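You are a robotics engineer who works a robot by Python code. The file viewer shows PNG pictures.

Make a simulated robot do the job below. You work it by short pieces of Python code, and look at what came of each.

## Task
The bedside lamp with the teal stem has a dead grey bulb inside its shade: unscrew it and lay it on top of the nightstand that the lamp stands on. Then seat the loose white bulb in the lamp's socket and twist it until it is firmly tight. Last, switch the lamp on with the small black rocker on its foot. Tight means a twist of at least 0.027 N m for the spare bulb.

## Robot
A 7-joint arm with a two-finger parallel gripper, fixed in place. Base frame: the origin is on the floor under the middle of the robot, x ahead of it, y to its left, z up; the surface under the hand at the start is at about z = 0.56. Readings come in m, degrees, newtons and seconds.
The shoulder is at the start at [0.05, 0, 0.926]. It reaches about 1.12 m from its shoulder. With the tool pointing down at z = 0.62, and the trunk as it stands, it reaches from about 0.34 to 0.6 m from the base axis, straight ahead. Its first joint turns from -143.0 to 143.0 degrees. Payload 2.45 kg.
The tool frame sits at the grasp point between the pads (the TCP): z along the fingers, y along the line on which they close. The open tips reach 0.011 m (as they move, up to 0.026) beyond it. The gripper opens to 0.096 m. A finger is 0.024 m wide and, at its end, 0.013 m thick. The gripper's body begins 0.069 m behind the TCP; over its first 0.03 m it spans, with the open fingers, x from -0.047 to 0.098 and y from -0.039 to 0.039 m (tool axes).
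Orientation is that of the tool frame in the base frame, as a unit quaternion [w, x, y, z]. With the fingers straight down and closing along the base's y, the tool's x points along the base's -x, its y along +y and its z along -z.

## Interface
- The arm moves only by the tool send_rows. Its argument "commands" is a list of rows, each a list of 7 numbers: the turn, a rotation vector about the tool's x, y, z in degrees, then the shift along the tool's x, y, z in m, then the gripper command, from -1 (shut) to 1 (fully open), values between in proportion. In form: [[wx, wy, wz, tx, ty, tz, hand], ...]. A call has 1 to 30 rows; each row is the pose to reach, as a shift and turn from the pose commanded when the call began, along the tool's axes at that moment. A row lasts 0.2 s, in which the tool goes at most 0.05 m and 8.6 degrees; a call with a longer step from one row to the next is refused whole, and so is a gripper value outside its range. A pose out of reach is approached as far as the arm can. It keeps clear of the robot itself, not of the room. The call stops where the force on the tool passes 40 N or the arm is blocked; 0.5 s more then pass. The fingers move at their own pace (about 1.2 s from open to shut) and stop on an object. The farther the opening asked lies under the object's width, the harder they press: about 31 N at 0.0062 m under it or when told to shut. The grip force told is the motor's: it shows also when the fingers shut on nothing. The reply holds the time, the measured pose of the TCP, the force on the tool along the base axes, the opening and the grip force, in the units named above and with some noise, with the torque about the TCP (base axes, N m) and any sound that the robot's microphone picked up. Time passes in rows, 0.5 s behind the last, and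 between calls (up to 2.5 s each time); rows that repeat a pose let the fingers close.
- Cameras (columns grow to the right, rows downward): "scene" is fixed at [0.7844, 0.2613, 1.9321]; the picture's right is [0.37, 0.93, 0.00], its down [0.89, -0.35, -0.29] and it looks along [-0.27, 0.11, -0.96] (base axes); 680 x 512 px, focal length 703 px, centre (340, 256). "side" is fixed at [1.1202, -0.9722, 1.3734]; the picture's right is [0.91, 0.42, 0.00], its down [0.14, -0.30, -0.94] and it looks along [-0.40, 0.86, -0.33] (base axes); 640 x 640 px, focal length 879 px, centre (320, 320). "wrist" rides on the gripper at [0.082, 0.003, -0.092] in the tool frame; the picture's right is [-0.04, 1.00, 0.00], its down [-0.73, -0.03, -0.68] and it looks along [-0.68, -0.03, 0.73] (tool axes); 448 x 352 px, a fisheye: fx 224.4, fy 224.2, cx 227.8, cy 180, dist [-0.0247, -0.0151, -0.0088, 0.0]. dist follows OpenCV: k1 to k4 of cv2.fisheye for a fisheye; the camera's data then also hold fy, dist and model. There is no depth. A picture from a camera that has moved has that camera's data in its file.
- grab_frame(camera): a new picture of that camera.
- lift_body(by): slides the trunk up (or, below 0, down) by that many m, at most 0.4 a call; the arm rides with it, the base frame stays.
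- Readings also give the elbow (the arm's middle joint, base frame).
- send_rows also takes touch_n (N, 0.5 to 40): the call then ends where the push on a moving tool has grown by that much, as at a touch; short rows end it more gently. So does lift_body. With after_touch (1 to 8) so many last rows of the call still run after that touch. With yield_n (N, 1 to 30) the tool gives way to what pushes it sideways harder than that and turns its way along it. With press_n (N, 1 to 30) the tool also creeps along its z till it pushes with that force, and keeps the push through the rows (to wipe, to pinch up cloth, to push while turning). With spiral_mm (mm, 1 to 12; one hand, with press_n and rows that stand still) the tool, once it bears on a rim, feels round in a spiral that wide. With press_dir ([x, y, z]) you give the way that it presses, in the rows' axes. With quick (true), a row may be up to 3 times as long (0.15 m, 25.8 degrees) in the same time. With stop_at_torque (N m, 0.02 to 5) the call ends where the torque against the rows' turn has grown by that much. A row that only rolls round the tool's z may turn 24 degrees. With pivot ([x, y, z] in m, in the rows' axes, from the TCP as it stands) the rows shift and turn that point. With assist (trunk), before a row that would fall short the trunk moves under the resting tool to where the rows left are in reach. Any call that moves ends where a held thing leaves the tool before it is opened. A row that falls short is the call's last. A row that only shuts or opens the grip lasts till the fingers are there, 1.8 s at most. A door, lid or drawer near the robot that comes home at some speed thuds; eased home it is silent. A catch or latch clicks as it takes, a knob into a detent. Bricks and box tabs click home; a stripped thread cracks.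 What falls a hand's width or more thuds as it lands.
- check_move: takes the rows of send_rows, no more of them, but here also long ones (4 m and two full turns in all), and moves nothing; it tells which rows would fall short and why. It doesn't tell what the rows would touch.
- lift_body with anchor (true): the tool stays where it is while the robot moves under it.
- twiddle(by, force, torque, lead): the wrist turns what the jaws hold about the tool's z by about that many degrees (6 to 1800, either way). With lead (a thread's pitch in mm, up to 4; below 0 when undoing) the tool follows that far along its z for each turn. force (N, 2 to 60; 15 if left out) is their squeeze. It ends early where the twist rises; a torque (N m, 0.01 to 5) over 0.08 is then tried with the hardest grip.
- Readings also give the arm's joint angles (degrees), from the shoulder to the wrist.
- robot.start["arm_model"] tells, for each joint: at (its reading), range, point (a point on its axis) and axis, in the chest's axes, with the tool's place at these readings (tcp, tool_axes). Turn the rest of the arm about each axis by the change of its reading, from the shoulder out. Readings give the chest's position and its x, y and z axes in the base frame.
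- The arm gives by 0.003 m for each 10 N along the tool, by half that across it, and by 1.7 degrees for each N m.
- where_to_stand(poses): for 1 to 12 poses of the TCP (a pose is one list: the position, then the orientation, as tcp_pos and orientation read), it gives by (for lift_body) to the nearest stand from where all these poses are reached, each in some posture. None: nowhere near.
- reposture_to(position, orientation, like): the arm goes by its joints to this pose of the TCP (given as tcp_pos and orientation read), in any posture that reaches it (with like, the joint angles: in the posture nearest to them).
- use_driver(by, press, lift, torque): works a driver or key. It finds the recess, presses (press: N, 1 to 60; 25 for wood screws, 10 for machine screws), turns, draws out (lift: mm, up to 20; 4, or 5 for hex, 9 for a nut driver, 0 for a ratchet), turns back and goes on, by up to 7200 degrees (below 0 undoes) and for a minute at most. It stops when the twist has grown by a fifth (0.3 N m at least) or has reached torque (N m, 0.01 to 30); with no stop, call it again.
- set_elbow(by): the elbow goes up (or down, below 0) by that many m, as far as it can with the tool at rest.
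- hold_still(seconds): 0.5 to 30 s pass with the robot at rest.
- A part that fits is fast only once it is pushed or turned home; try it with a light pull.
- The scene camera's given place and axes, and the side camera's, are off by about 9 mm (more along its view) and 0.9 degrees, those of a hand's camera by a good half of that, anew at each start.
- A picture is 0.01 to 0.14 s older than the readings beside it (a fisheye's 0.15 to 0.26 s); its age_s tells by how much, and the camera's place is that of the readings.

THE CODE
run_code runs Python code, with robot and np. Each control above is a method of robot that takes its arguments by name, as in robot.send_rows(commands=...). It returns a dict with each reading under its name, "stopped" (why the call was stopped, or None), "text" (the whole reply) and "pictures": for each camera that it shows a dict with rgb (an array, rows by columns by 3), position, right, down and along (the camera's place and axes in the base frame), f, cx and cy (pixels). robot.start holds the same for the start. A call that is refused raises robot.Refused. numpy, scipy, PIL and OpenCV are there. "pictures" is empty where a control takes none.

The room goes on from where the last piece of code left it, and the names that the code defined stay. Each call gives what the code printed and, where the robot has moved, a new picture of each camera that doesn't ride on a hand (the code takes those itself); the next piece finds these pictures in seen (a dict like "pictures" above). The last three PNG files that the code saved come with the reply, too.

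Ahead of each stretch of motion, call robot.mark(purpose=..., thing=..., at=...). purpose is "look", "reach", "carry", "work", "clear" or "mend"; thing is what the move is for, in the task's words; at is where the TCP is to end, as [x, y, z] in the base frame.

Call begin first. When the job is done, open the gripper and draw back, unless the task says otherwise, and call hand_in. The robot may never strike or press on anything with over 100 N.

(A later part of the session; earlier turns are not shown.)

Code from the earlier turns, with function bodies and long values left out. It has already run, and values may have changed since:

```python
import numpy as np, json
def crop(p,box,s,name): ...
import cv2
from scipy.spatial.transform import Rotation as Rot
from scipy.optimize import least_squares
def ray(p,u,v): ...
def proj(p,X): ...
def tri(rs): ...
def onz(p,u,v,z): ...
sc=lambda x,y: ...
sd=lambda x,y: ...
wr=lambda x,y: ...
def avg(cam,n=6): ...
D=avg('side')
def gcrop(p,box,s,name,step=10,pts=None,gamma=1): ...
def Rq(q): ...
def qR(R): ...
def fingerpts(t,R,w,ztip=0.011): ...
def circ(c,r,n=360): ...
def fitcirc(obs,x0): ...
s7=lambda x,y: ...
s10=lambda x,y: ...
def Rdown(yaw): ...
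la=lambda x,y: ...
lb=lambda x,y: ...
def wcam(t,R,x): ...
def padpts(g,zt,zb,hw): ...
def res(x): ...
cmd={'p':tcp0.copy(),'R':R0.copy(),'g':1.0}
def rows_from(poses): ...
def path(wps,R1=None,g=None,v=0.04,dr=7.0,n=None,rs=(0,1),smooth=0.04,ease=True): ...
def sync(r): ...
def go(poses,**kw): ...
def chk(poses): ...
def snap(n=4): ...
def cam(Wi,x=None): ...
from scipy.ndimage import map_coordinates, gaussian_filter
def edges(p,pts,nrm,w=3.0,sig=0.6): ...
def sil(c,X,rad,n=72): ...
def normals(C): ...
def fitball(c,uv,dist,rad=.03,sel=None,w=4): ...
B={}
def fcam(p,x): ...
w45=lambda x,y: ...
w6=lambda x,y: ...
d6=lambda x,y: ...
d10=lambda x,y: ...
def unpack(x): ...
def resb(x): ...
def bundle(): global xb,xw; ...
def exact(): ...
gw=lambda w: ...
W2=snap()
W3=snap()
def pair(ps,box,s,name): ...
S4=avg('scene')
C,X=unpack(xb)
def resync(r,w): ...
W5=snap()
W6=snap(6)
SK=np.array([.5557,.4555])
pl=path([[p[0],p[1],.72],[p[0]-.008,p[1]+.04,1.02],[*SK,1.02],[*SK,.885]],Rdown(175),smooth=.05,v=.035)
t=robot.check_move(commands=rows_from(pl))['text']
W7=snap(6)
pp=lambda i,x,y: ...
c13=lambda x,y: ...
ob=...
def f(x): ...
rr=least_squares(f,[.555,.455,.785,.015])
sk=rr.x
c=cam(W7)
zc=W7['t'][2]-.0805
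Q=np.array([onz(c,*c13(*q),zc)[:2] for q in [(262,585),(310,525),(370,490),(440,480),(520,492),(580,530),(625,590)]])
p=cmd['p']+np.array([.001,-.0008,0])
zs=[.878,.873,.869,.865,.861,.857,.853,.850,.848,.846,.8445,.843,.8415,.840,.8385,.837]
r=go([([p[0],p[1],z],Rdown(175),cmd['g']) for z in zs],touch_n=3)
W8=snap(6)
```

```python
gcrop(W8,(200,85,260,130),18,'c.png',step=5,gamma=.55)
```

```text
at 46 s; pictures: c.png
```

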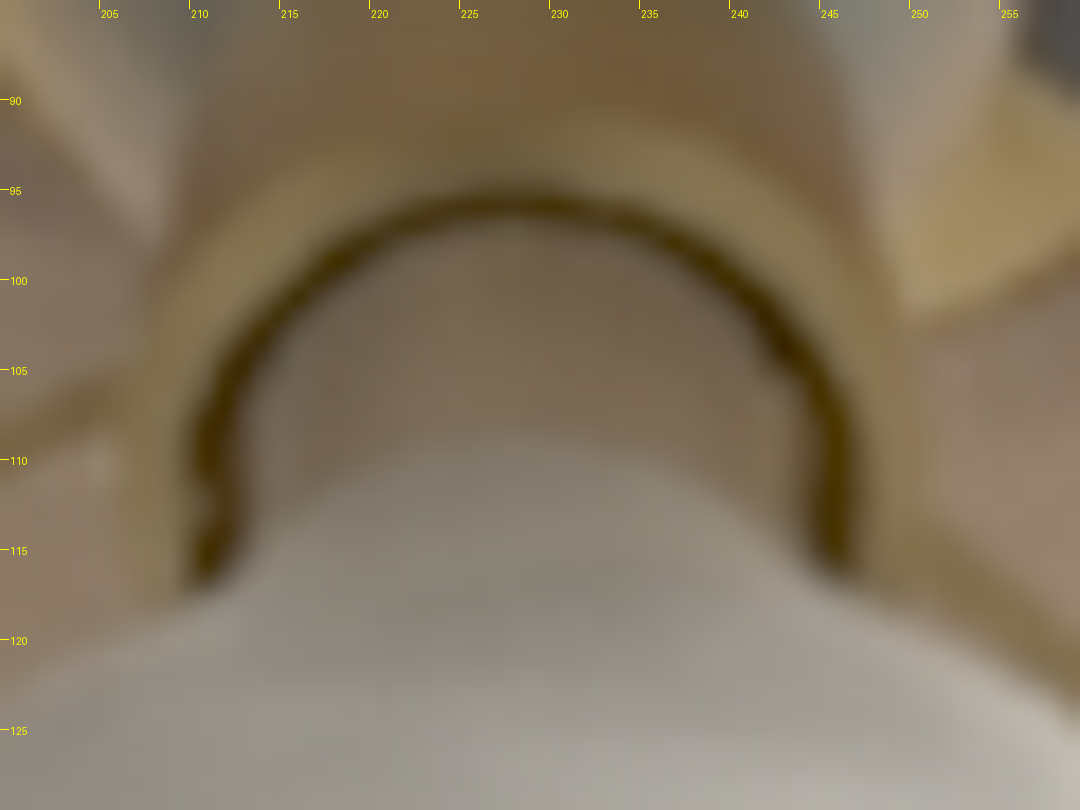

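```python
p=cmd['p']+cmd['R']@np.array([-.0013,0.0001,0]);z0=cmd['p'][2]
zs=[z0+.0006,z0+.0004,z0-.001,z0-.003,.858,.854,.850,.848,.846,.8445,.843,.8415,.840,.8385,.837]
r=go([([p[0],p[1],z],cmd['R'],cmd['g']) for z in zs],touch_n=3)
W9=snap(6);resync(r,W9)
B['wW9']=fitball(cam(W9),(229,174),.121,w=5,sel=np.r_[6:31,40:46,62:68])
print(B['wW9'][:4],W9['R'].T@(B['wW9'][0]-W9['t']),W9['t'])
pair([W2,W3,W9],(195,60,265,135),6,'b.png')
gcrop(W9,(200,85,260,130),18,'c.png',step=5,gamma=.55)
```

```text
time_s: 47.7
tcp_pos: [0.5562, 0.4551, 0.8651]
orientation: [0.0, 0.999, -0.042, 0.002]
wrist_force: [-0.3, -0.3, 0.7]
ft_torque: [-0.01, 0.0, 0.02]
width: 0.0587
grasp_force: 14.4
joint angles: [-15.9, 23.2, -18.2, 6.7, 12.0, 26.7, -126.7]
elbow: [0.4094, 0.2924, 1.2024]
joints allow a turn about the tool's z of: [320.0, -50.0]
trunk travel left (down, up): [-0.587, 0.053]
chest position: [-0.0004, 0.001, 1.0107]
chest axes: [[1.0, 0.0, 0.0], [0.0, 1.0, -0.0002], [0.0, 0.0002, 1.0]]
stopped in row 4: the force on the tool changed by as much as was asked; the commanded pose now lies on the row's line, as far along as the tool got
(array([0.5557, 0.4555, 0.8616]), array([228.4965, 172.3314]), np.float64(0.12174949400035552), np.float64(0.7137811552901336)) [-0.0001 -0.0002  0.0029] [0.5558 0.4553 0.8645]
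at 48 s; pictures: scene, side, b.png, c.png
```

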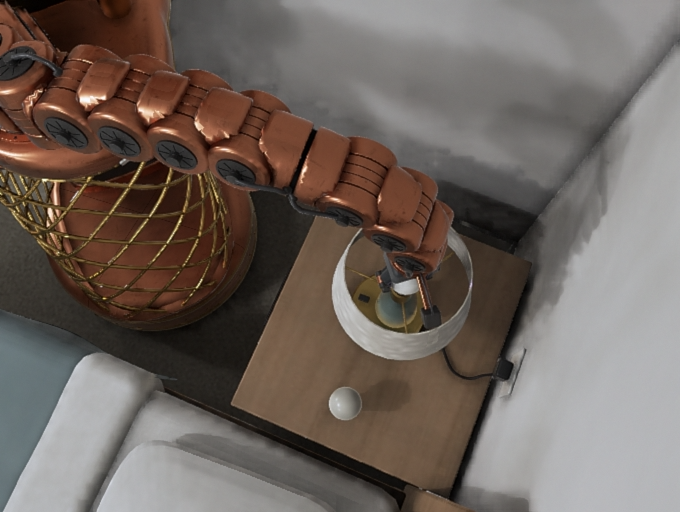

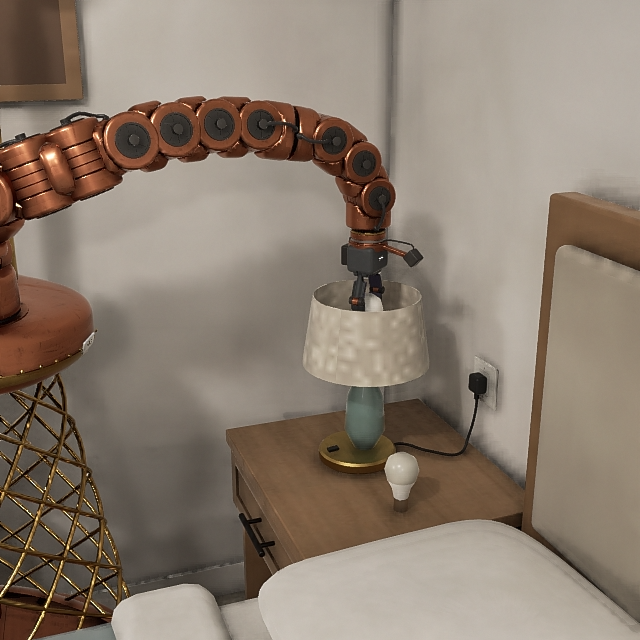

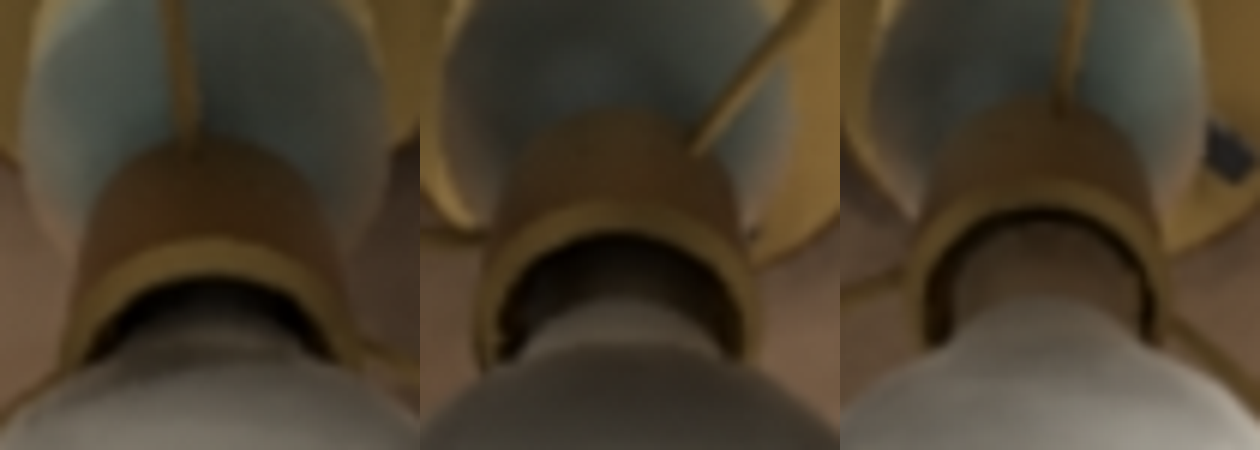

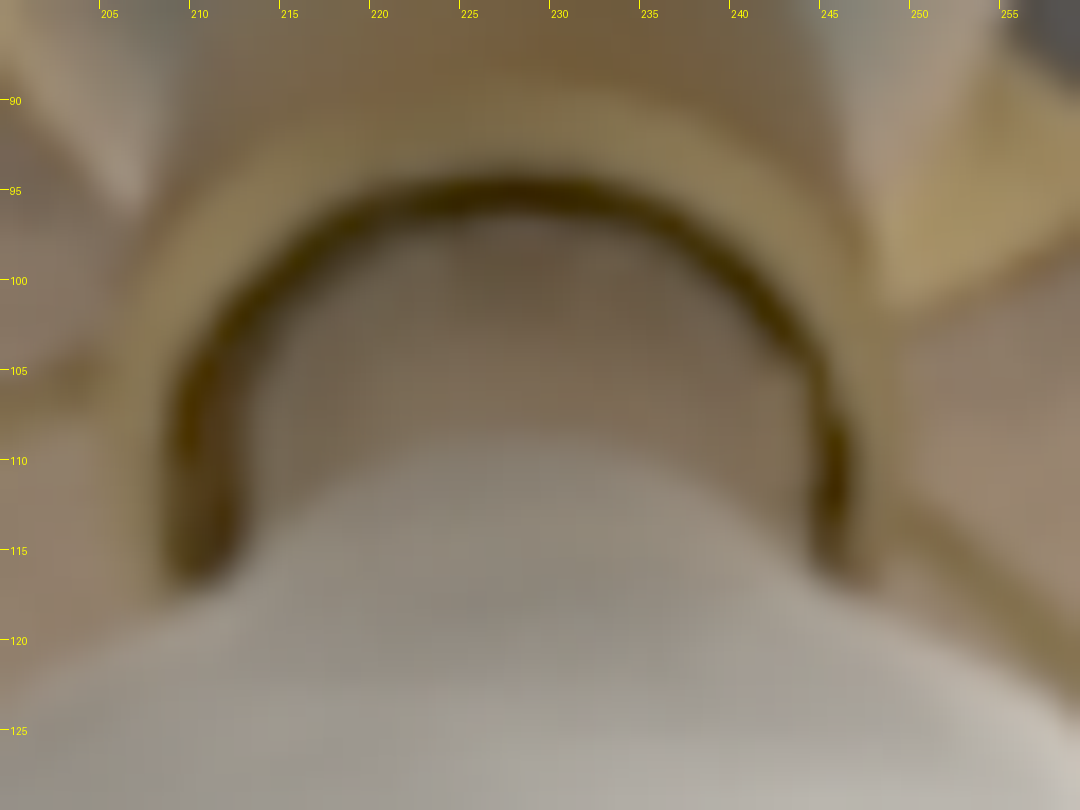

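```python
robot.mark(purpose='work',thing='white bulb into the socket',at=[*SK,.844])
p=cmd['p']+cmd['R']@np.array([-.0002,-.0007,-.0003])
r=go([(p,cmd['R'],-1)])
Wa=snap(6);resync(r,Wa)
gcrop(Wa,(200,85,260,130),18,'a.png',step=5,gamma=.55)
r=go([(cmd['p'],cmd['R'],-1)]*3,press_n=5,spiral_mm=3)
W9=snap(6);resync(r,W9)
B['wW9']=fitball(cam(W9),(229,174),.121,w=5,sel=np.r_[6:31,40:46,62:68])
print(B['wW9'][:4],W9['R'].T@(B['wW9'][0]-W9['t']),W9['t'])
pair([W2,W3,W9],(195,60,265,135),6,'b.png')
gcrop(W9,(200,85,260,130),18,'c.png',step=5,gamma=.55)
```

```text
time_s: 48.4
tcp_pos: [0.5548, 0.4574, 0.8637]
orientation: [0.0, 0.999, -0.042, 0.002]
wrist_force: [0.3, -0.1, 0.0]
ft_torque: [-0.01, 0.04, 0.02]
width: 0.0587
grasp_force: 29.4
joint angles: [-15.9, 23.2, -18.2, 6.7, 12.1, 26.7, -126.6]
elbow: [0.4093, 0.2934, 1.2028]
joints allow a turn about the tool's z of: [320.0, -50.0]
trunk travel left (down, up): [-0.587, 0.053]
chest position: [-0.0003, 0.001, 1.0107]
chest axes: [[1.0, 0.0, -0.0001], [0.0, 1.0, -0.0003], [0.0001, 0.0003, 1.0]]
time_s: 59.6
tcp_pos: [0.5564, 0.4617, 0.8465]
orientation: [0.009, 0.999, -0.044, -0.001]
wrist_force: [-0.7, -3.3, -1.1]
mean force: [-0.11, 0.05, 3.58]
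ft_torque: [-0.01, 0.03, 0.01]
width: 0.0587
grasp_force: 30.2
joint angles: [-16.0, 24.6, -18.3, 5.5, 9.2, 27.4, -124.9]
elbow: [0.4156, 0.2974, 1.1818]
joints allow a turn about the tool's z of: [310.0, -50.0]
the tool went since the first touch: [0.0019, 0.005, 0.001]
trunk travel left (down, up): [-0.587, 0.053]
chest position: [-0.0004, 0.0008, 1.0106]
chest axes: [[1.0, 0.0003, 0.0], [-0.0003, 1.0, -0.0001], [0.0, 0.0001, 1.0]]
stopped in row 3: it sank and bears again, or is held from two sides; the commanded pose is now the measured one
(array([0.5561, 0.4595, 0.8437]), array([228.6017, 172.0685]), np.float64(0.1218962487262291), np.float64(0.6648245851726745)) [-0.0001 -0.0002  0.0031] [0.5561 0.4594 0.8468]
at 60 s; pictures: scene, side, a.png, b.png, c.png
```

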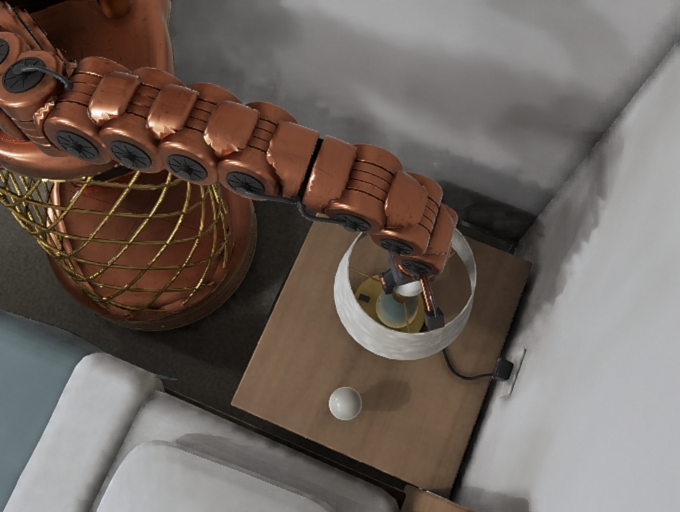

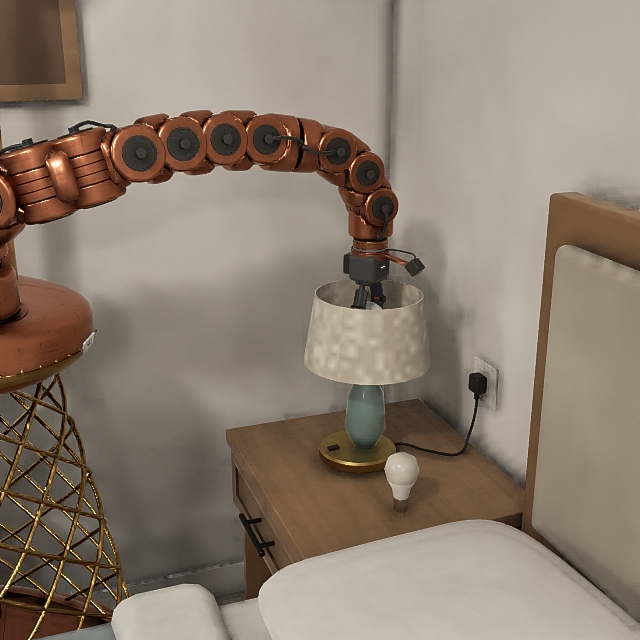

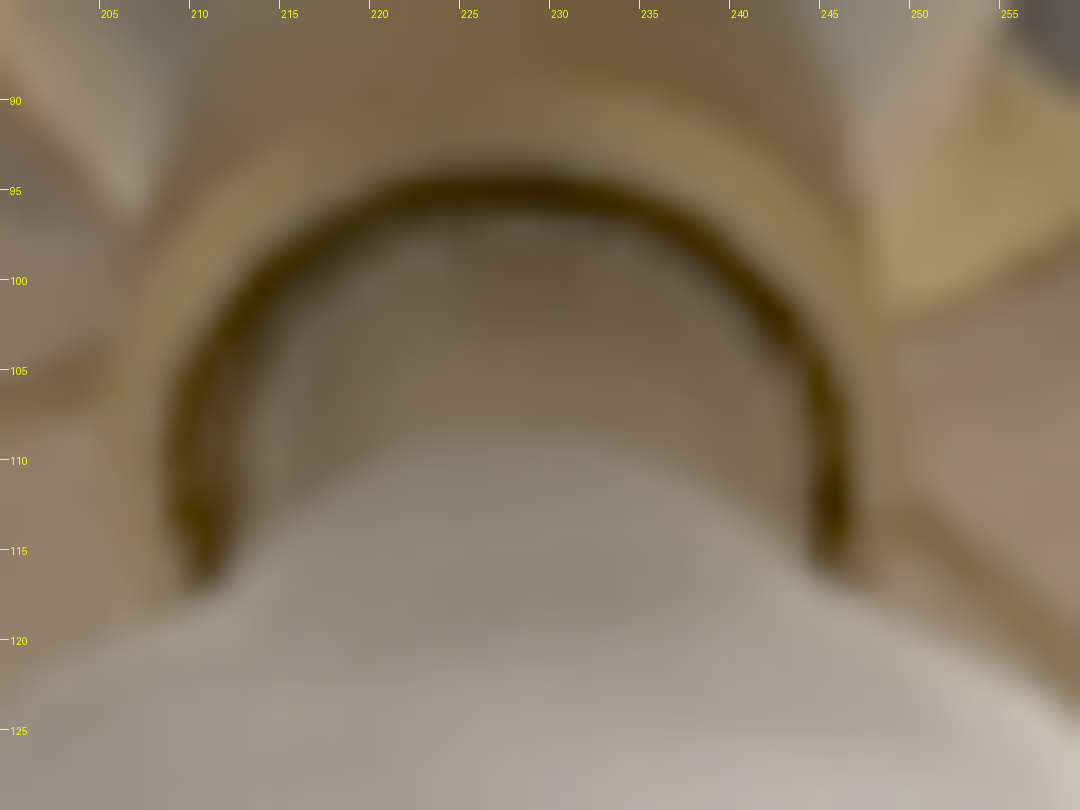

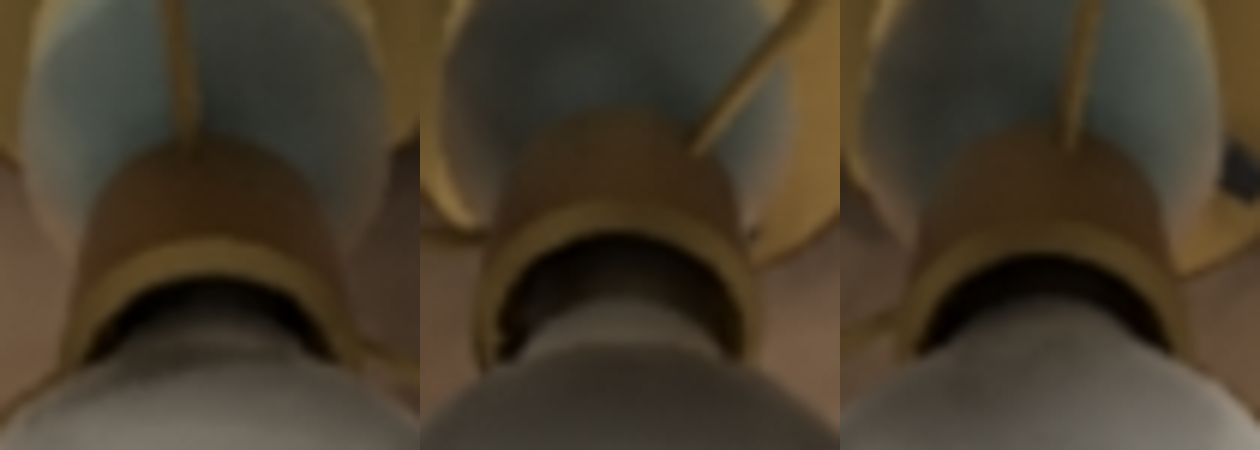

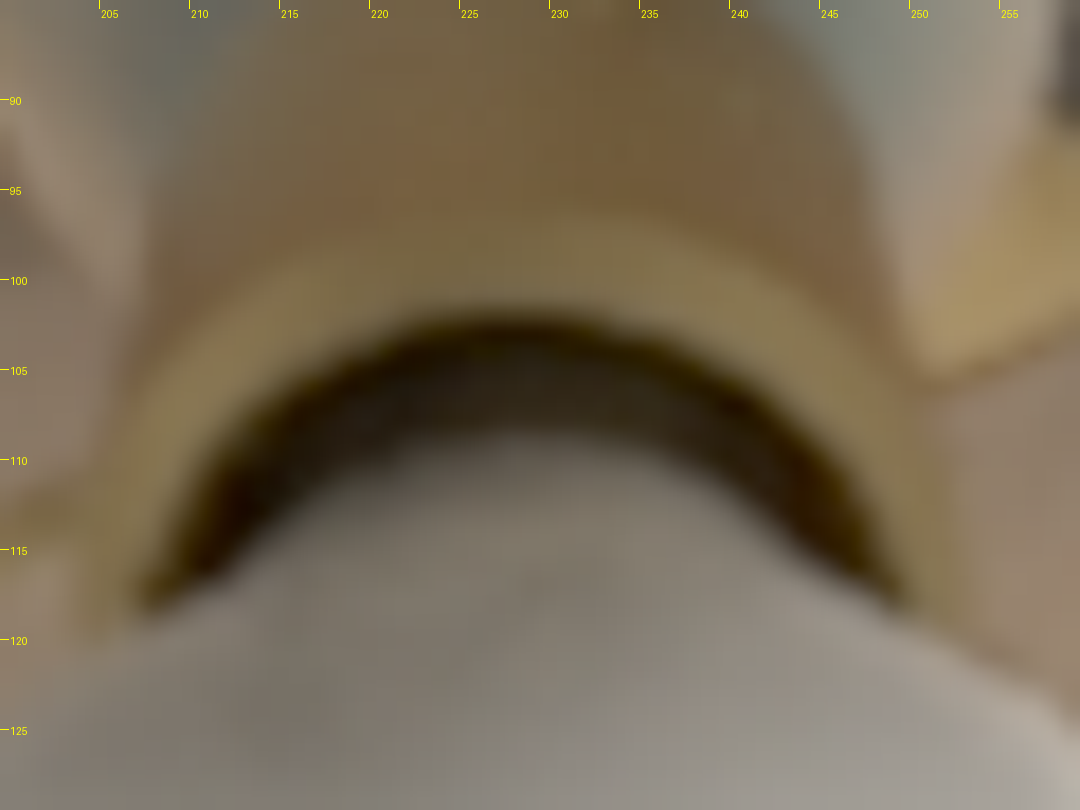

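```python
D9=avg('side');S9=avg('scene')
pair([D,D9],(305,415,405,485),6,'a.png');pair([S4,S9],(325,240,485,370),4,'b.png')
def shift(a,b,box):
    A=np.asarray(a['rgb'],np.float32)[box[1]:box[3],box[0]:box[2]].mean(2);Bm=np.asarray(b['rgb'],np.float32)[box[1]:box[3],box[0]:box[2]].mean(2)
    M=np.eye(2,3,dtype=np.float32)
    try:
        cc,M=cv2.findTransformECC(A,Bm,M,cv2.MOTION_TRANSLATION,(3,100,1e-5),None,3);return M[:,2].round(2),round(cc,2)
    except Exception as e: return None
def lampshift(Dn,Sn):
    print('side rocker',shift(D,Dn,(322,440,344,456)),'side shade',shift(D,Dn,(298,325,420,390)),'scene rocker',shift(S4,Sn,(355,290,372,305)),'scene shade',shift(S4,Sn,(328,300,400,362)))
lampshift(D9,S9);print(cmd)
```

```text
side rocker (array([ 0.38, -0.95], dtype=float32), 0.95) side shade (array([ 2.26, -1.8 ], dtype=float32), 0.96) scene rocker (array([ 0.97, -0.56], dtype=float32), 0.71) scene shade (array([ 3.46, -0.36], dtype=float32), 0.77)
{'p': array([0.5563, 0.4606, 0.8467]), 'R': array([[ 0.996 , -0.0892, -0.0033],
       [-0.0893, -0.9959, -0.0178],
       [-0.0017,  0.018 , -0.9998]]), 'g': -1}
at 60 s; pictures: a.png, b.png
```

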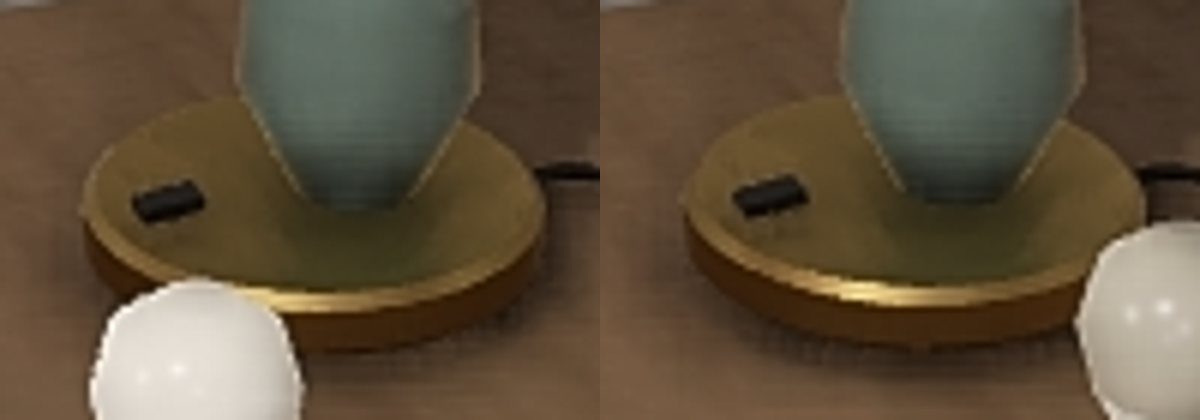

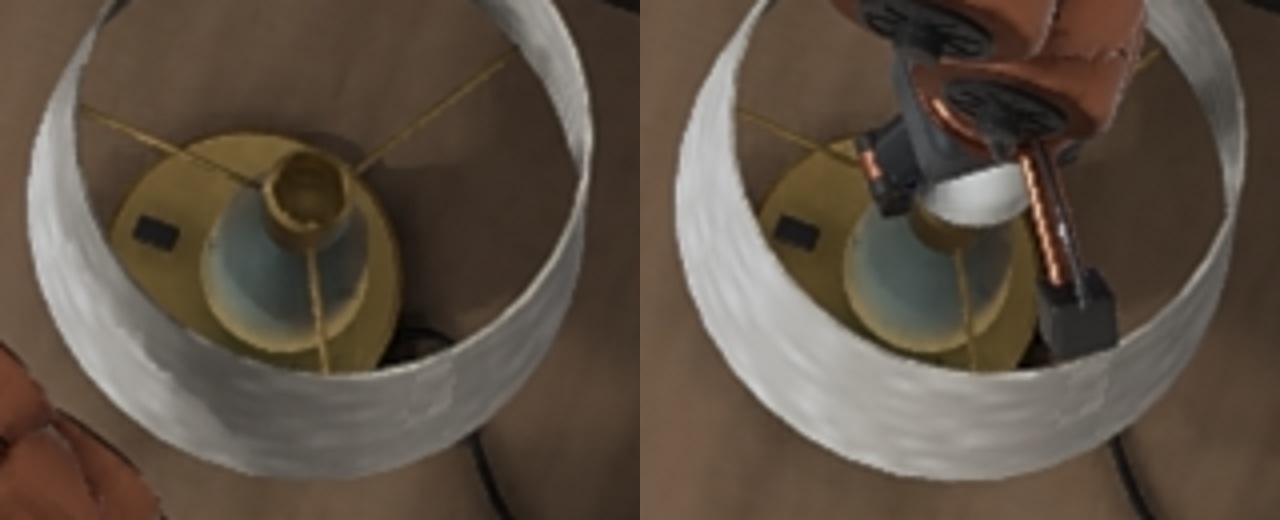

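```python
robot.mark(purpose='mend',thing='white bulb in the socket',at=[.5552,.4550,.8455])
r=go(path([[.5552,.4550,.8455]],Rdown(175),n=4))
Wb=snap(6);resync(r,Wb);print(cmd)
Db=avg('side');Sb=avg('scene');lampshift(Db,Sb)
pair([W2,W9,Wb],(195,60,265,135),6,'b.png')
```

```text
time_s: 60.7
tcp_pos: [0.5556, 0.4558, 0.8446]
orientation: [0.0, 0.999, -0.044, 0.004]
wrist_force: [1.3, -1.2, 0.4]
ft_torque: [0.04, -0.02, 0.01]
width: 0.0587
grasp_force: 29.5
joint angles: [-15.2, 23.7, -18.9, 6.8, 11.4, 25.9, -125.8]
elbow: [0.4103, 0.2935, 1.1905]
joints allow a turn about the tool's z of: [320.0, -50.0]
trunk travel left (down, up): [-0.587, 0.053]
chest position: [-0.0004, 0.0008, 1.0107]
chest axes: [[1.0, 0.0, 0.0], [0.0, 1.0, -0.0001], [0.0, 0.0001, 1.0]]
{'p': array([0.5553, 0.456 , 0.8445]), 'R': array([[ 0.996 , -0.0895,  0.0079],
       [-0.0895, -0.996 ,  0.0001],
       [ 0.0079, -0.0008, -1.    ]]), 'g': -1}
side rocker (array([0.08, 0.12], dtype=float32), 0.99) side shade (array([0.53, 0.08], dtype=float32), 0.97) scene rocker (array([-0.1 ,  0.27], dtype=float32), 0.94) scene shade (array([ 0.94, -0.02], dtype=float32), 0.8)
at 61 s; pictures: scene, side, b.png
```

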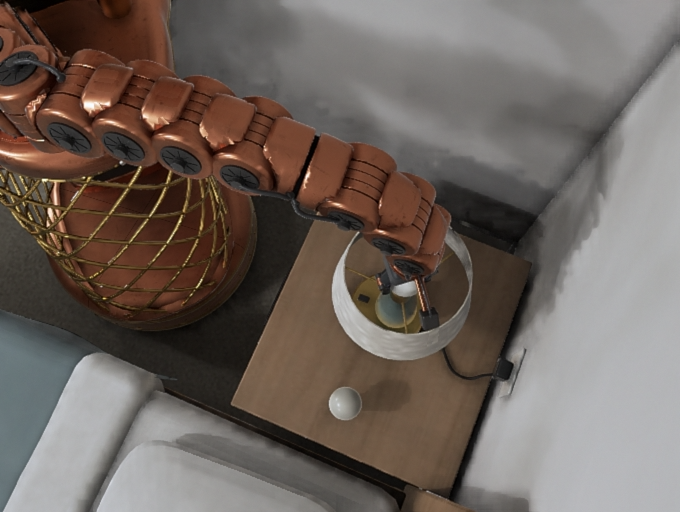

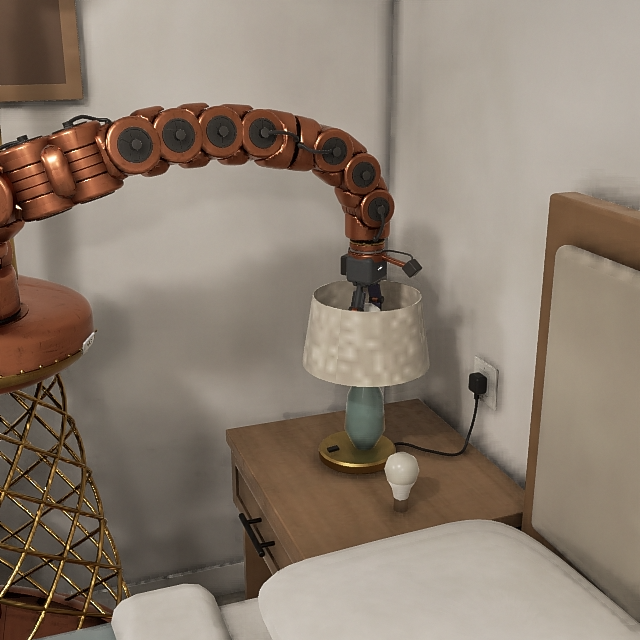

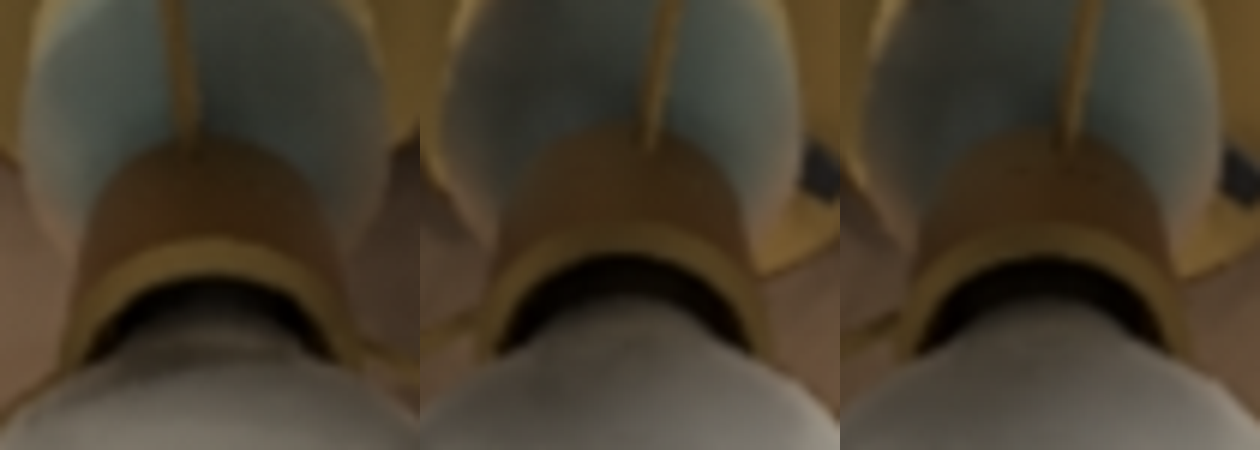

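```python
robot.mark(purpose='work',thing='white bulb',at=[.5553,.4555,.840])
r=robot.twiddle(by=900,force=15,torque=0.08,lead=3.6)
print(r['text'])
Wc=snap(6);resync(r,Wc);cmd['g']=gw(r['width']);print(cmd)
Dc=avg('side');Sc=avg('scene');lampshift(Dc,Sc)
B['wWc']=fitball(cam(Wc),(229,174),.121,w=5,sel=np.r_[6:31,40:46,62:68])
print(B['wWc'][:4],Wc['R'].T@(B['wWc'][0]-Wc['t']),Wc['t'])
gcrop(Wc,(0,0,448,352),2.5,'a.png',step=20)
pair([W2,Wb,Wc],(195,60,265,135),6,'b.png')
```

```text
time_s: 78.4
tcp_pos: [0.5538, 0.456, 0.8408]
orientation: [0.004, -0.397, 0.918, -0.002]
wrist_force: [0.5, 0.7, 0.5]
mean force: [-0.05, 0.17, -0.08]
ft_torque: [-0.02, -0.01, -0.03]
width: 0.072
grasp_force: 0.0
joint angles: [-29.1, 22.8, -9.7, 9.6, 6.8, 24.0, -1.9]
elbow: [0.4073, 0.3111, 1.2062]
trunk travel left (down, up): [-0.587, 0.053]
chest position: [-0.0004, 0.001, 1.0107]
chest axes: [[1.0, 0.0, 0.0], [0.0, 1.0, -0.0003], [0.0, 0.0003, 1.0]]
fingers rolled: 365.0
strokes: 4
stopped: the twist at the wrist rose to the torque asked for
{'p': array([0.5541, 0.457 , 0.8412]), 'R': array([[-0.6843, -0.7292,  0.008 ],
       [-0.7292,  0.6843, -0.002 ],
       [-0.004 , -0.0072, -1.    ]]), 'g': 0.49688149688149696}
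side rocker (array([-1.38, -2.05], dtype=float32), 0.91) side shade (array([-0.06,  0.01], dtype=float32), 0.9) scene rocker None scene shade (array([ 0.94, -0.47], dtype=float32), 0.77)
(array([0.5552, 0.458 , 0.8372]), array([227.9224, 171.4537]), np.float64(0.1231449010943282), np.float64(0.5951028221381712)) [-0.0006 -0.0005  0.0043] [0.5543 0.458  0.8415]
at 78 s; pictures: scene, side, a.png, b.png
```

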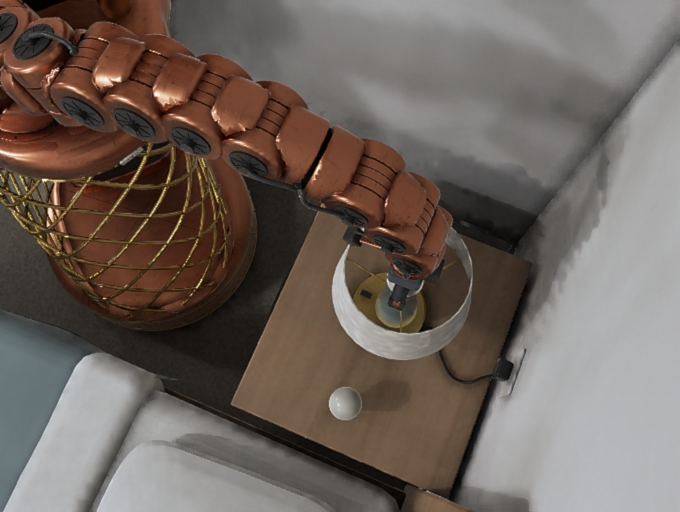

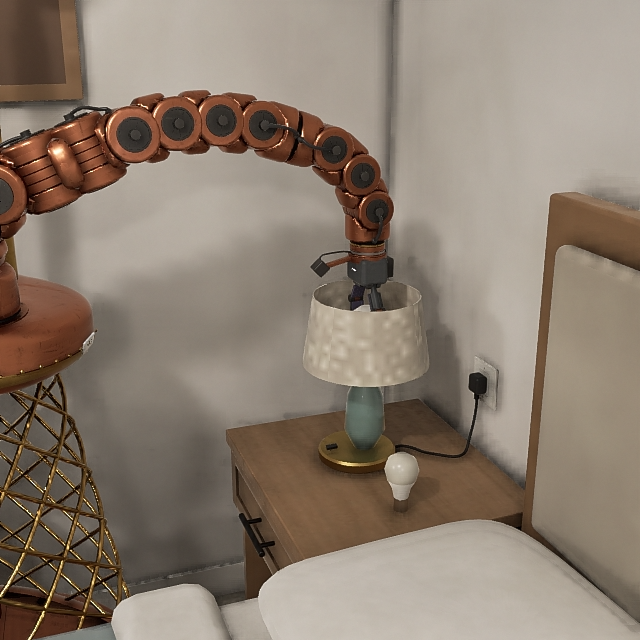

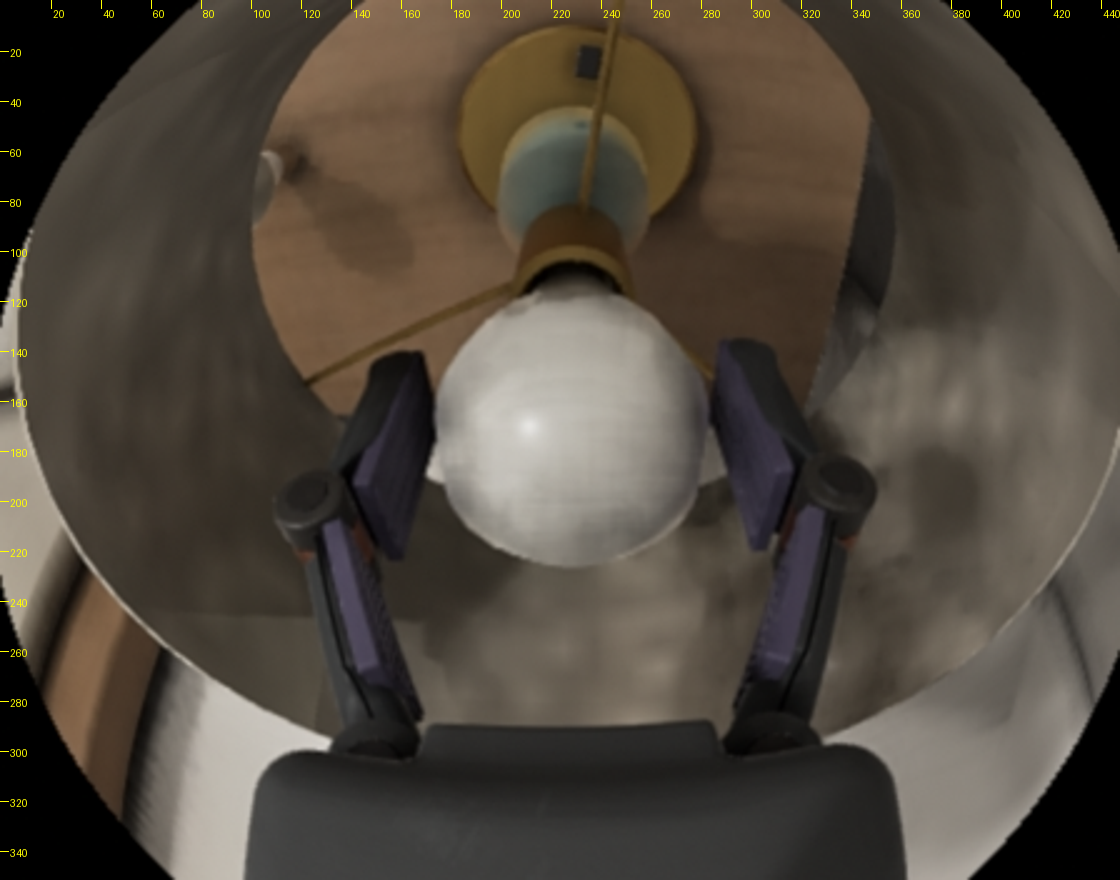

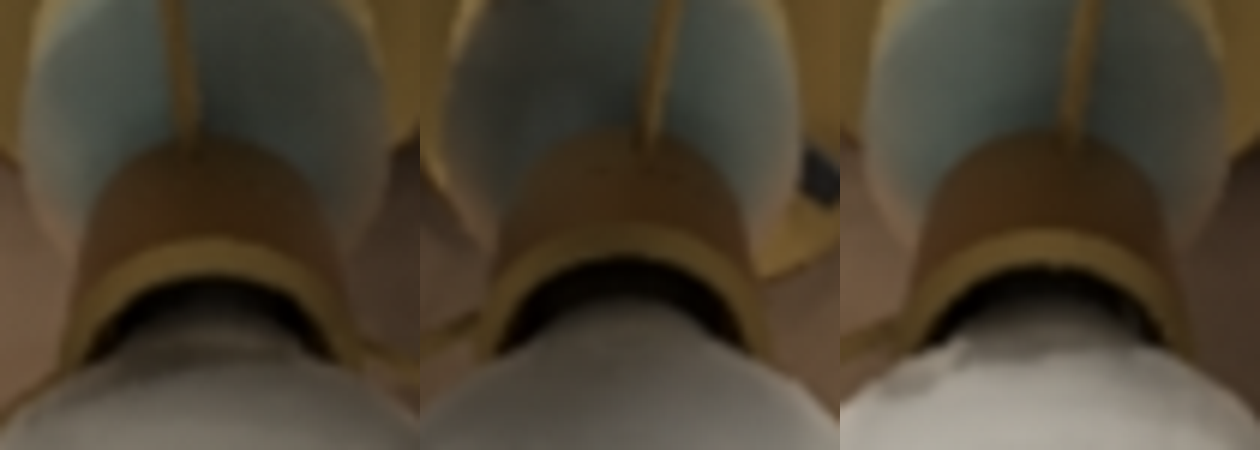

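```python
def rimfit(Wi,init):
    c=cam(Wi);x=np.array(init,float)
    for it in range(3):
        a=np.linspace(-1.2,1.2,25);ex=Wi['R'][:,0];ey=Wi['R'][:,1]
        Xs=np.r_[x[:2],sk[2]]+.0152*(np.outer(np.cos(a),ex)+np.outer(np.sin(a),ey))
        Cc=proj(c,Xs);N=np.gradient(Cc,axis=0);N=np.stack([N[:,1],-N[:,0]],1);N/=np.linalg.norm(N,axis=1)[:,None]
        E,_=edges(c,Cc,N,w=1.8)
        Q=np.array([onz(c,*e,sk[2])[:2] for e in E])
        x=least_squares(lambda x:(np.linalg.norm(Q-x,axis=1)-.0152)*1e3,x[:2],loss='soft_l1').x
    return x
for nm,Wi in [('grey',W2),('white before',Wb),('white after',Wc)]:
    b=fitball(cam(Wi),(229,173),.121,w=5,sel=np.r_[6:31,40:46,62:68]);rm=rimfit(Wi,b[0][:2])
    print(nm,b[0],rm,'rim-ball in tool',Wi['R'].T@np.r_[rm-b[0][:2],0])
a=dict(W2);b=dict(Wc)
for q in (a,b):q['rgb']=255*(q['rgb']/255)**.55
pair([a,b],(195,90,265,135),9,'a.png')
gcrop(Wc,(215,8,255,43),22,'b.png',step=5,gamma=.6)
pair([D,Dc],(318,436,348,460),20,'c.png')
```

```text
grey [0.5569 0.4557 0.8369] [0.5549 0.4552] rim-ball in tool [0.0019 0.0008 0.    ]
white before [0.555  0.4564 0.8413] [0.5575 0.4558] rim-ball in tool [0.0026 0.0004 0.    ]
white after [0.5552 0.458  0.8372] [0.5535 0.4564] rim-ball in tool [ 0.0023  0.0001 -0.    ]
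at 78 s; pictures: a.png, b.png, c.png
```

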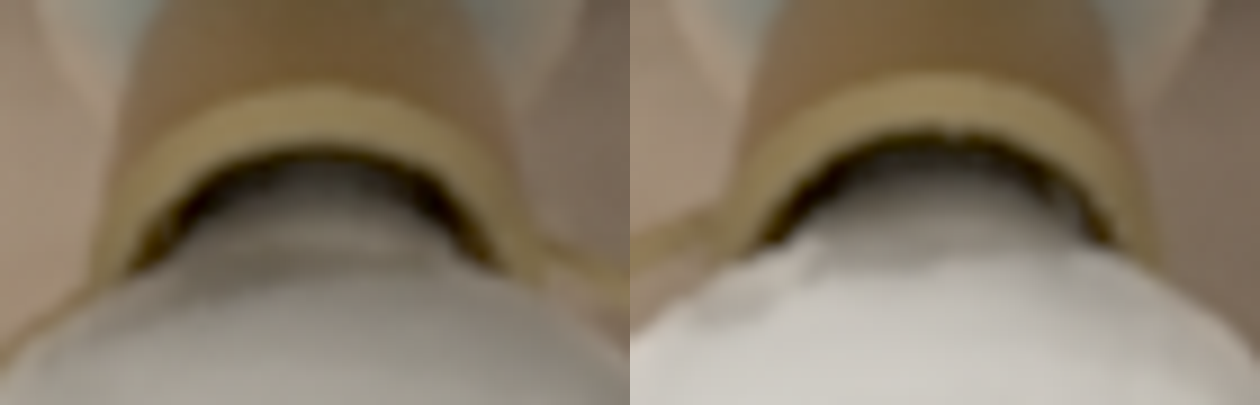

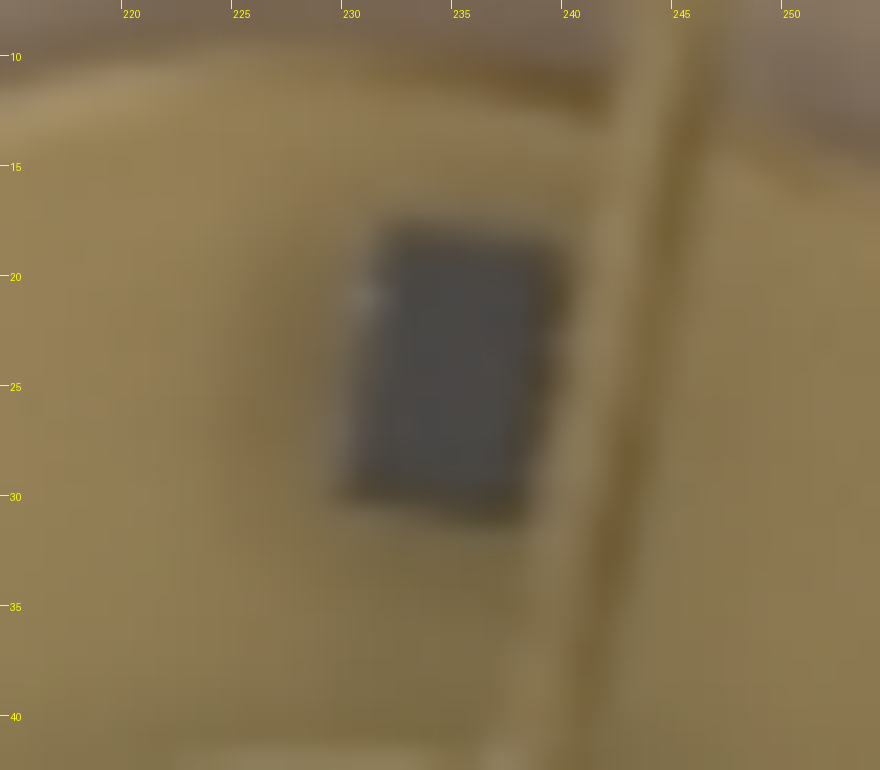

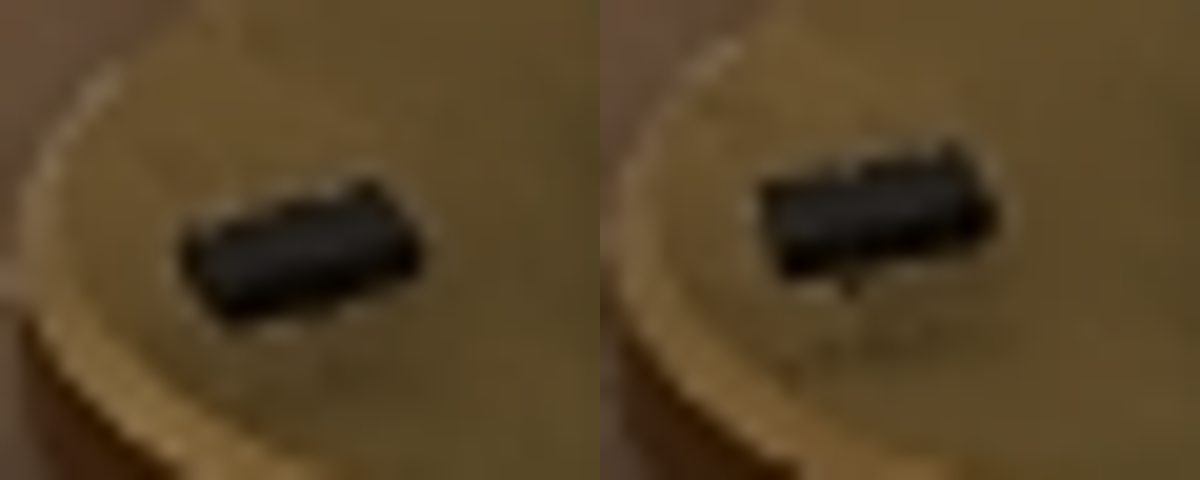

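```python
C,X=unpack(xb)
def boxpts(x):
    c=x[:3];Rb=Rot.from_euler('ZY',[x[3],-x[4]],degrees=True).as_matrix()
    return np.array([c+Rb@np.array([a*x[5]/2,b*x[6]/2,h]) for h in(0,-x[7]) for a,b in[(-1,-1),(1,-1),(1,1),(-1,1)]])
from scipy.spatial import ConvexHull
from scipy.special import ndtr
def soft(poly,U,V,s):
    h=ConvexHull(poly);m=np.ones_like(U)
    for a,b,c in h.equations:m=m*np.clip(.5-(a*U+b*V+c)/.25,0,1)
    m=gaussian_filter(m,s*4);return m[::4,::4]
def fitbox(views,x0,free,pri=.8):
    x0=np.array(x0,float);dat=[]
    for c,hw,hh,s in views:
        u,v=np.round(proj(c,x0[:3])[0]).astype(int)
        U,V=np.meshgrid(np.arange(u-hw,u+hw+.01,.25),np.arange(v-hh,v+hh+.01,.25))
        dat.append((U,V,np.asarray(c['rgb'])[v-hh:v+hh+1,u-hw:u+hw+1]@np.array([.6,.4,0])))
    def f(y):
        x=x0.copy();x[free]=y[:len(free)];o=[];bp=boxpts(x)
        for i,((c,hw,hh,s),(U,V,I)) in enumerate(zip(views,dat)):
            off=y[len(free)+2*i:len(free)+2*i+2];q=proj(c,bp)+off
            a=soft(q,U,V,s);t=soft(q[:4],U,V,s);u=U[::4,::4]-U.mean();v=V[::4,::4]-V.mean()
            A=np.stack([t,a-t,1-a,(1-a)*u,(1-a)*v],-1).reshape(-1,5)
            A2=np.r_[A,[[0,1,0,0,0]]];k=np.linalg.lstsq(A2,np.r_[I.ravel(),15],rcond=None)[0]
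            o+=list((A@k-I.ravel())/8)+list(off/pri)
        return np.array(o)
    xs=np.array([.001,.001,.001,3,3,.001,.001,.001])[free]
    r=least_squares(f,np.r_[x0[free],np.zeros(2*len(views))],x_scale=np.r_[xs,np.ones(2*len(views))],loss='soft_l1')
    x=x0.copy();x[free]=r.x[:len(free)];return x,r.x[len(free):].round(1),r.cost
def fc(k,p):c=dict(C[k]);c['rgb']=p['rgb'];return c
v0=[(cam(W5),9,7,.7),(cam(W6),10,8,.7),(fc('D',D),7,5,.5),(fc('S',S4),7,6,.7),(cam(W2),6,9,.7)]
for pitch in (-8,0,8):
    xo=fitbox(v0,[.5076,.4105,.587,45,pitch,.018,.012,.004],list(range(8)));print(xo)
print(onz(cam(Wc),234.9,24.4,xo[0][2]))
v1=[(cam(Wc),6,9,.7),(fc('D',Dc),7,5,.5),(fc('S',Sc),7,6,.7)]
x1=xo[0].copy();x1[:2]=onz(cam(Wc),234.9,24.4,xo[0][2])[:2];x1[3]-=8
xn=fitbox(v1,x1,[0,1,3]);print(xn)
```

```text
(array([ 0.5076,  0.4108,  0.5857, 45.0156,  6.5997,  0.0208,  0.0113,
        0.005 ]), array([ 0.8, -0.6, -0. , -0.2, -0. , -1. , -0.1, -0.2,  0.3,  0.3]), np.float64(152.5300027561751))
(array([ 0.5077,  0.4107,  0.5858, 44.9345,  6.6675,  0.0208,  0.0113,
        0.005 ]), array([ 0.8, -0.6, -0. , -0.2, -0. , -1. , -0.1, -0.3,  0.4,  0.3]), np.float64(152.45961616513347))
(array([ 0.5077,  0.4107,  0.5858, 44.9373,  6.6817,  0.0208,  0.0113,
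        0.005 ]), array([ 0.8, -0.6, -0. , -0.2, -0. , -1. , -0.1, -0.3,  0.4,  0.3]), np.float64(152.46124690700452))
[0.5008 0.418  0.5858]
(array([ 0.5002,  0.4188,  0.5858, 36.9705,  6.6817,  0.0208,  0.0113,
        0.005 ]), array([-0.1, -0.2,  0.4, -0.6, -0.3,  0.6]), np.float64(98.01022623838679))
at 78 s; pictures: none, as the robot has not moved
```

```python
RK=xn[0][:3].copy();yw=37.0
er=np.array([np.cos(np.radians(yw)),np.sin(np.radians(yw)),0]);ez=np.array([0,0,1.]);LA=np.array([.5548,.457,0])
def Rtilt(th):return Rot.from_rotvec(np.cross(er,ez)*np.radians(th)).as_matrix()@Rdown(yw)
RP=Rtilt(50);print(RP)
PP=RK+er*.0065+ez*.0008
TP=PP-RP@np.array([.012,0,.026]);print(PP,TP)
def bx(x,y,z,n=6):return np.array(np.meshgrid(np.linspace(*x,n),np.linspace(*y,n),np.linspace(*z,n))).reshape(3,-1).T
HP=np.r_[bx((-.012,.012),(-.013,.013),(-.02,.026)),bx((-.014,.014),(-.035,.035),(-.069,-.02)),bx((-.047,.03),(-.039,.039),(-.125,-.069)),bx((.07,.108),(-.015,.015),(-.12,-.085)),bx((-.045,.045),(-.045,.045),(-.25,-.15))]
def clear(p,R):
    Q=p+HP@R.T;rad=np.linalg.norm(Q[:,:2]-LA[:2],axis=1)
    a=np.array([.117,.757]);b=np.array([.099,.889]);q=np.stack([rad,Q[:,2]],1);t=np.clip((q-a)@(b-a)/((b-a)@(b-a)),0,1)
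    sh=np.linalg.norm(q-a-np.outer(t,b-a),axis=1).min()
    m=Q[:,2]<.75;st=(rad[m]-np.interp(Q[m,2],[.58,.618,.68,.75],[.018,.038,.035,.015])).min() if m.any() else 1
    return np.round([sh,st,Q[:,2].min()-.56],3)
top=np.r_[cmd['p'][:2],.955]
pre=TP+ez*.010
pl=path([top,LA-er*.19+ez*.955,pre-RP[:,2]*.135,pre],RP,rs=(.22,.8),smooth=.05,v=.036)
pl=[(p,R,(cmd['g'] if (i<8 and p[2]<.915) else -1)) for i,(p,R,g) in enumerate(pl)]
for p,R,g in pl:print(p,round(g,2),clear(p,R))
chk(pl+[(TP-ez*.006,RP,-1)])
```

```text
[[-0.5134 -0.6018  0.6118]
 [-0.3868  0.7986  0.461 ]
 [-0.766   0.     -0.6428]]
[0.5054 0.4227 0.5866] [0.4956 0.4154 0.6125]
[0.5541 0.457  0.8449] 0.5 [0.041 1.    0.259]
[0.5541 0.457  0.8563] 0.5 [0.052 1.    0.27 ]
[0.5541 0.457  0.8752] 0.5 [0.061 1.    0.289]
[0.5541 0.457  0.9016] 0.5 [0.069 1.    0.315]
[0.549  0.4532 0.9341] -1 [0.078 1.    0.348]
[0.5271 0.4366 0.9534] -1 [0.063 1.    0.367]
[0.4994 0.4156 0.955 ] -1 [0.043 1.    0.368]
[0.4717 0.3946 0.955 ] -1 [0.04  1.    0.367]
[0.444  0.3736 0.955 ] -1 [0.048 1.    0.367]
[0.4175 0.3537 0.9466] -1 [0.064 1.    0.358]
[0.4053 0.3448 0.9167] -1 [0.067 1.    0.328]
[0.406  0.3458 0.882 ] -1 [0.06  1.    0.293]
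[0.4074 0.3472 0.8472] -1 [0.052 1.    0.259]
[0.4089 0.3487 0.8125] -1 [0.045 1.    0.224]
[0.4103 0.3502 0.7778] -1 [0.037 1.    0.19 ]
[0.4125 0.3523 0.7432] -1 [0.04  0.13  0.156]
[0.4215 0.3594 0.7105] -1 [0.055 0.109 0.123]
[0.4384 0.3722 0.6831] -1 [0.05  0.081 0.095]
[0.4586 0.3875 0.6614] -1 [0.029 0.055 0.073]
[0.4748 0.3997 0.6444] -1 [0.028 0.034 0.056]
[0.4864 0.4084 0.6322] -1 [0.028 0.019 0.044]
[0.4933 0.4136 0.6249] -1 [0.028 0.01  0.037]
[0.4956 0.4154 0.6225] -1 [0.028 0.008 0.034]
would fall short: row 16 (row 16: joint 4 at its end (1 is at the shoulder); short by 0.031 m and 5.0 degrees; another posture of the arm reaches the last pose; with assist the robot looks for a place from which the rows are in reach)
at 78 s; pictures: scene, side
```

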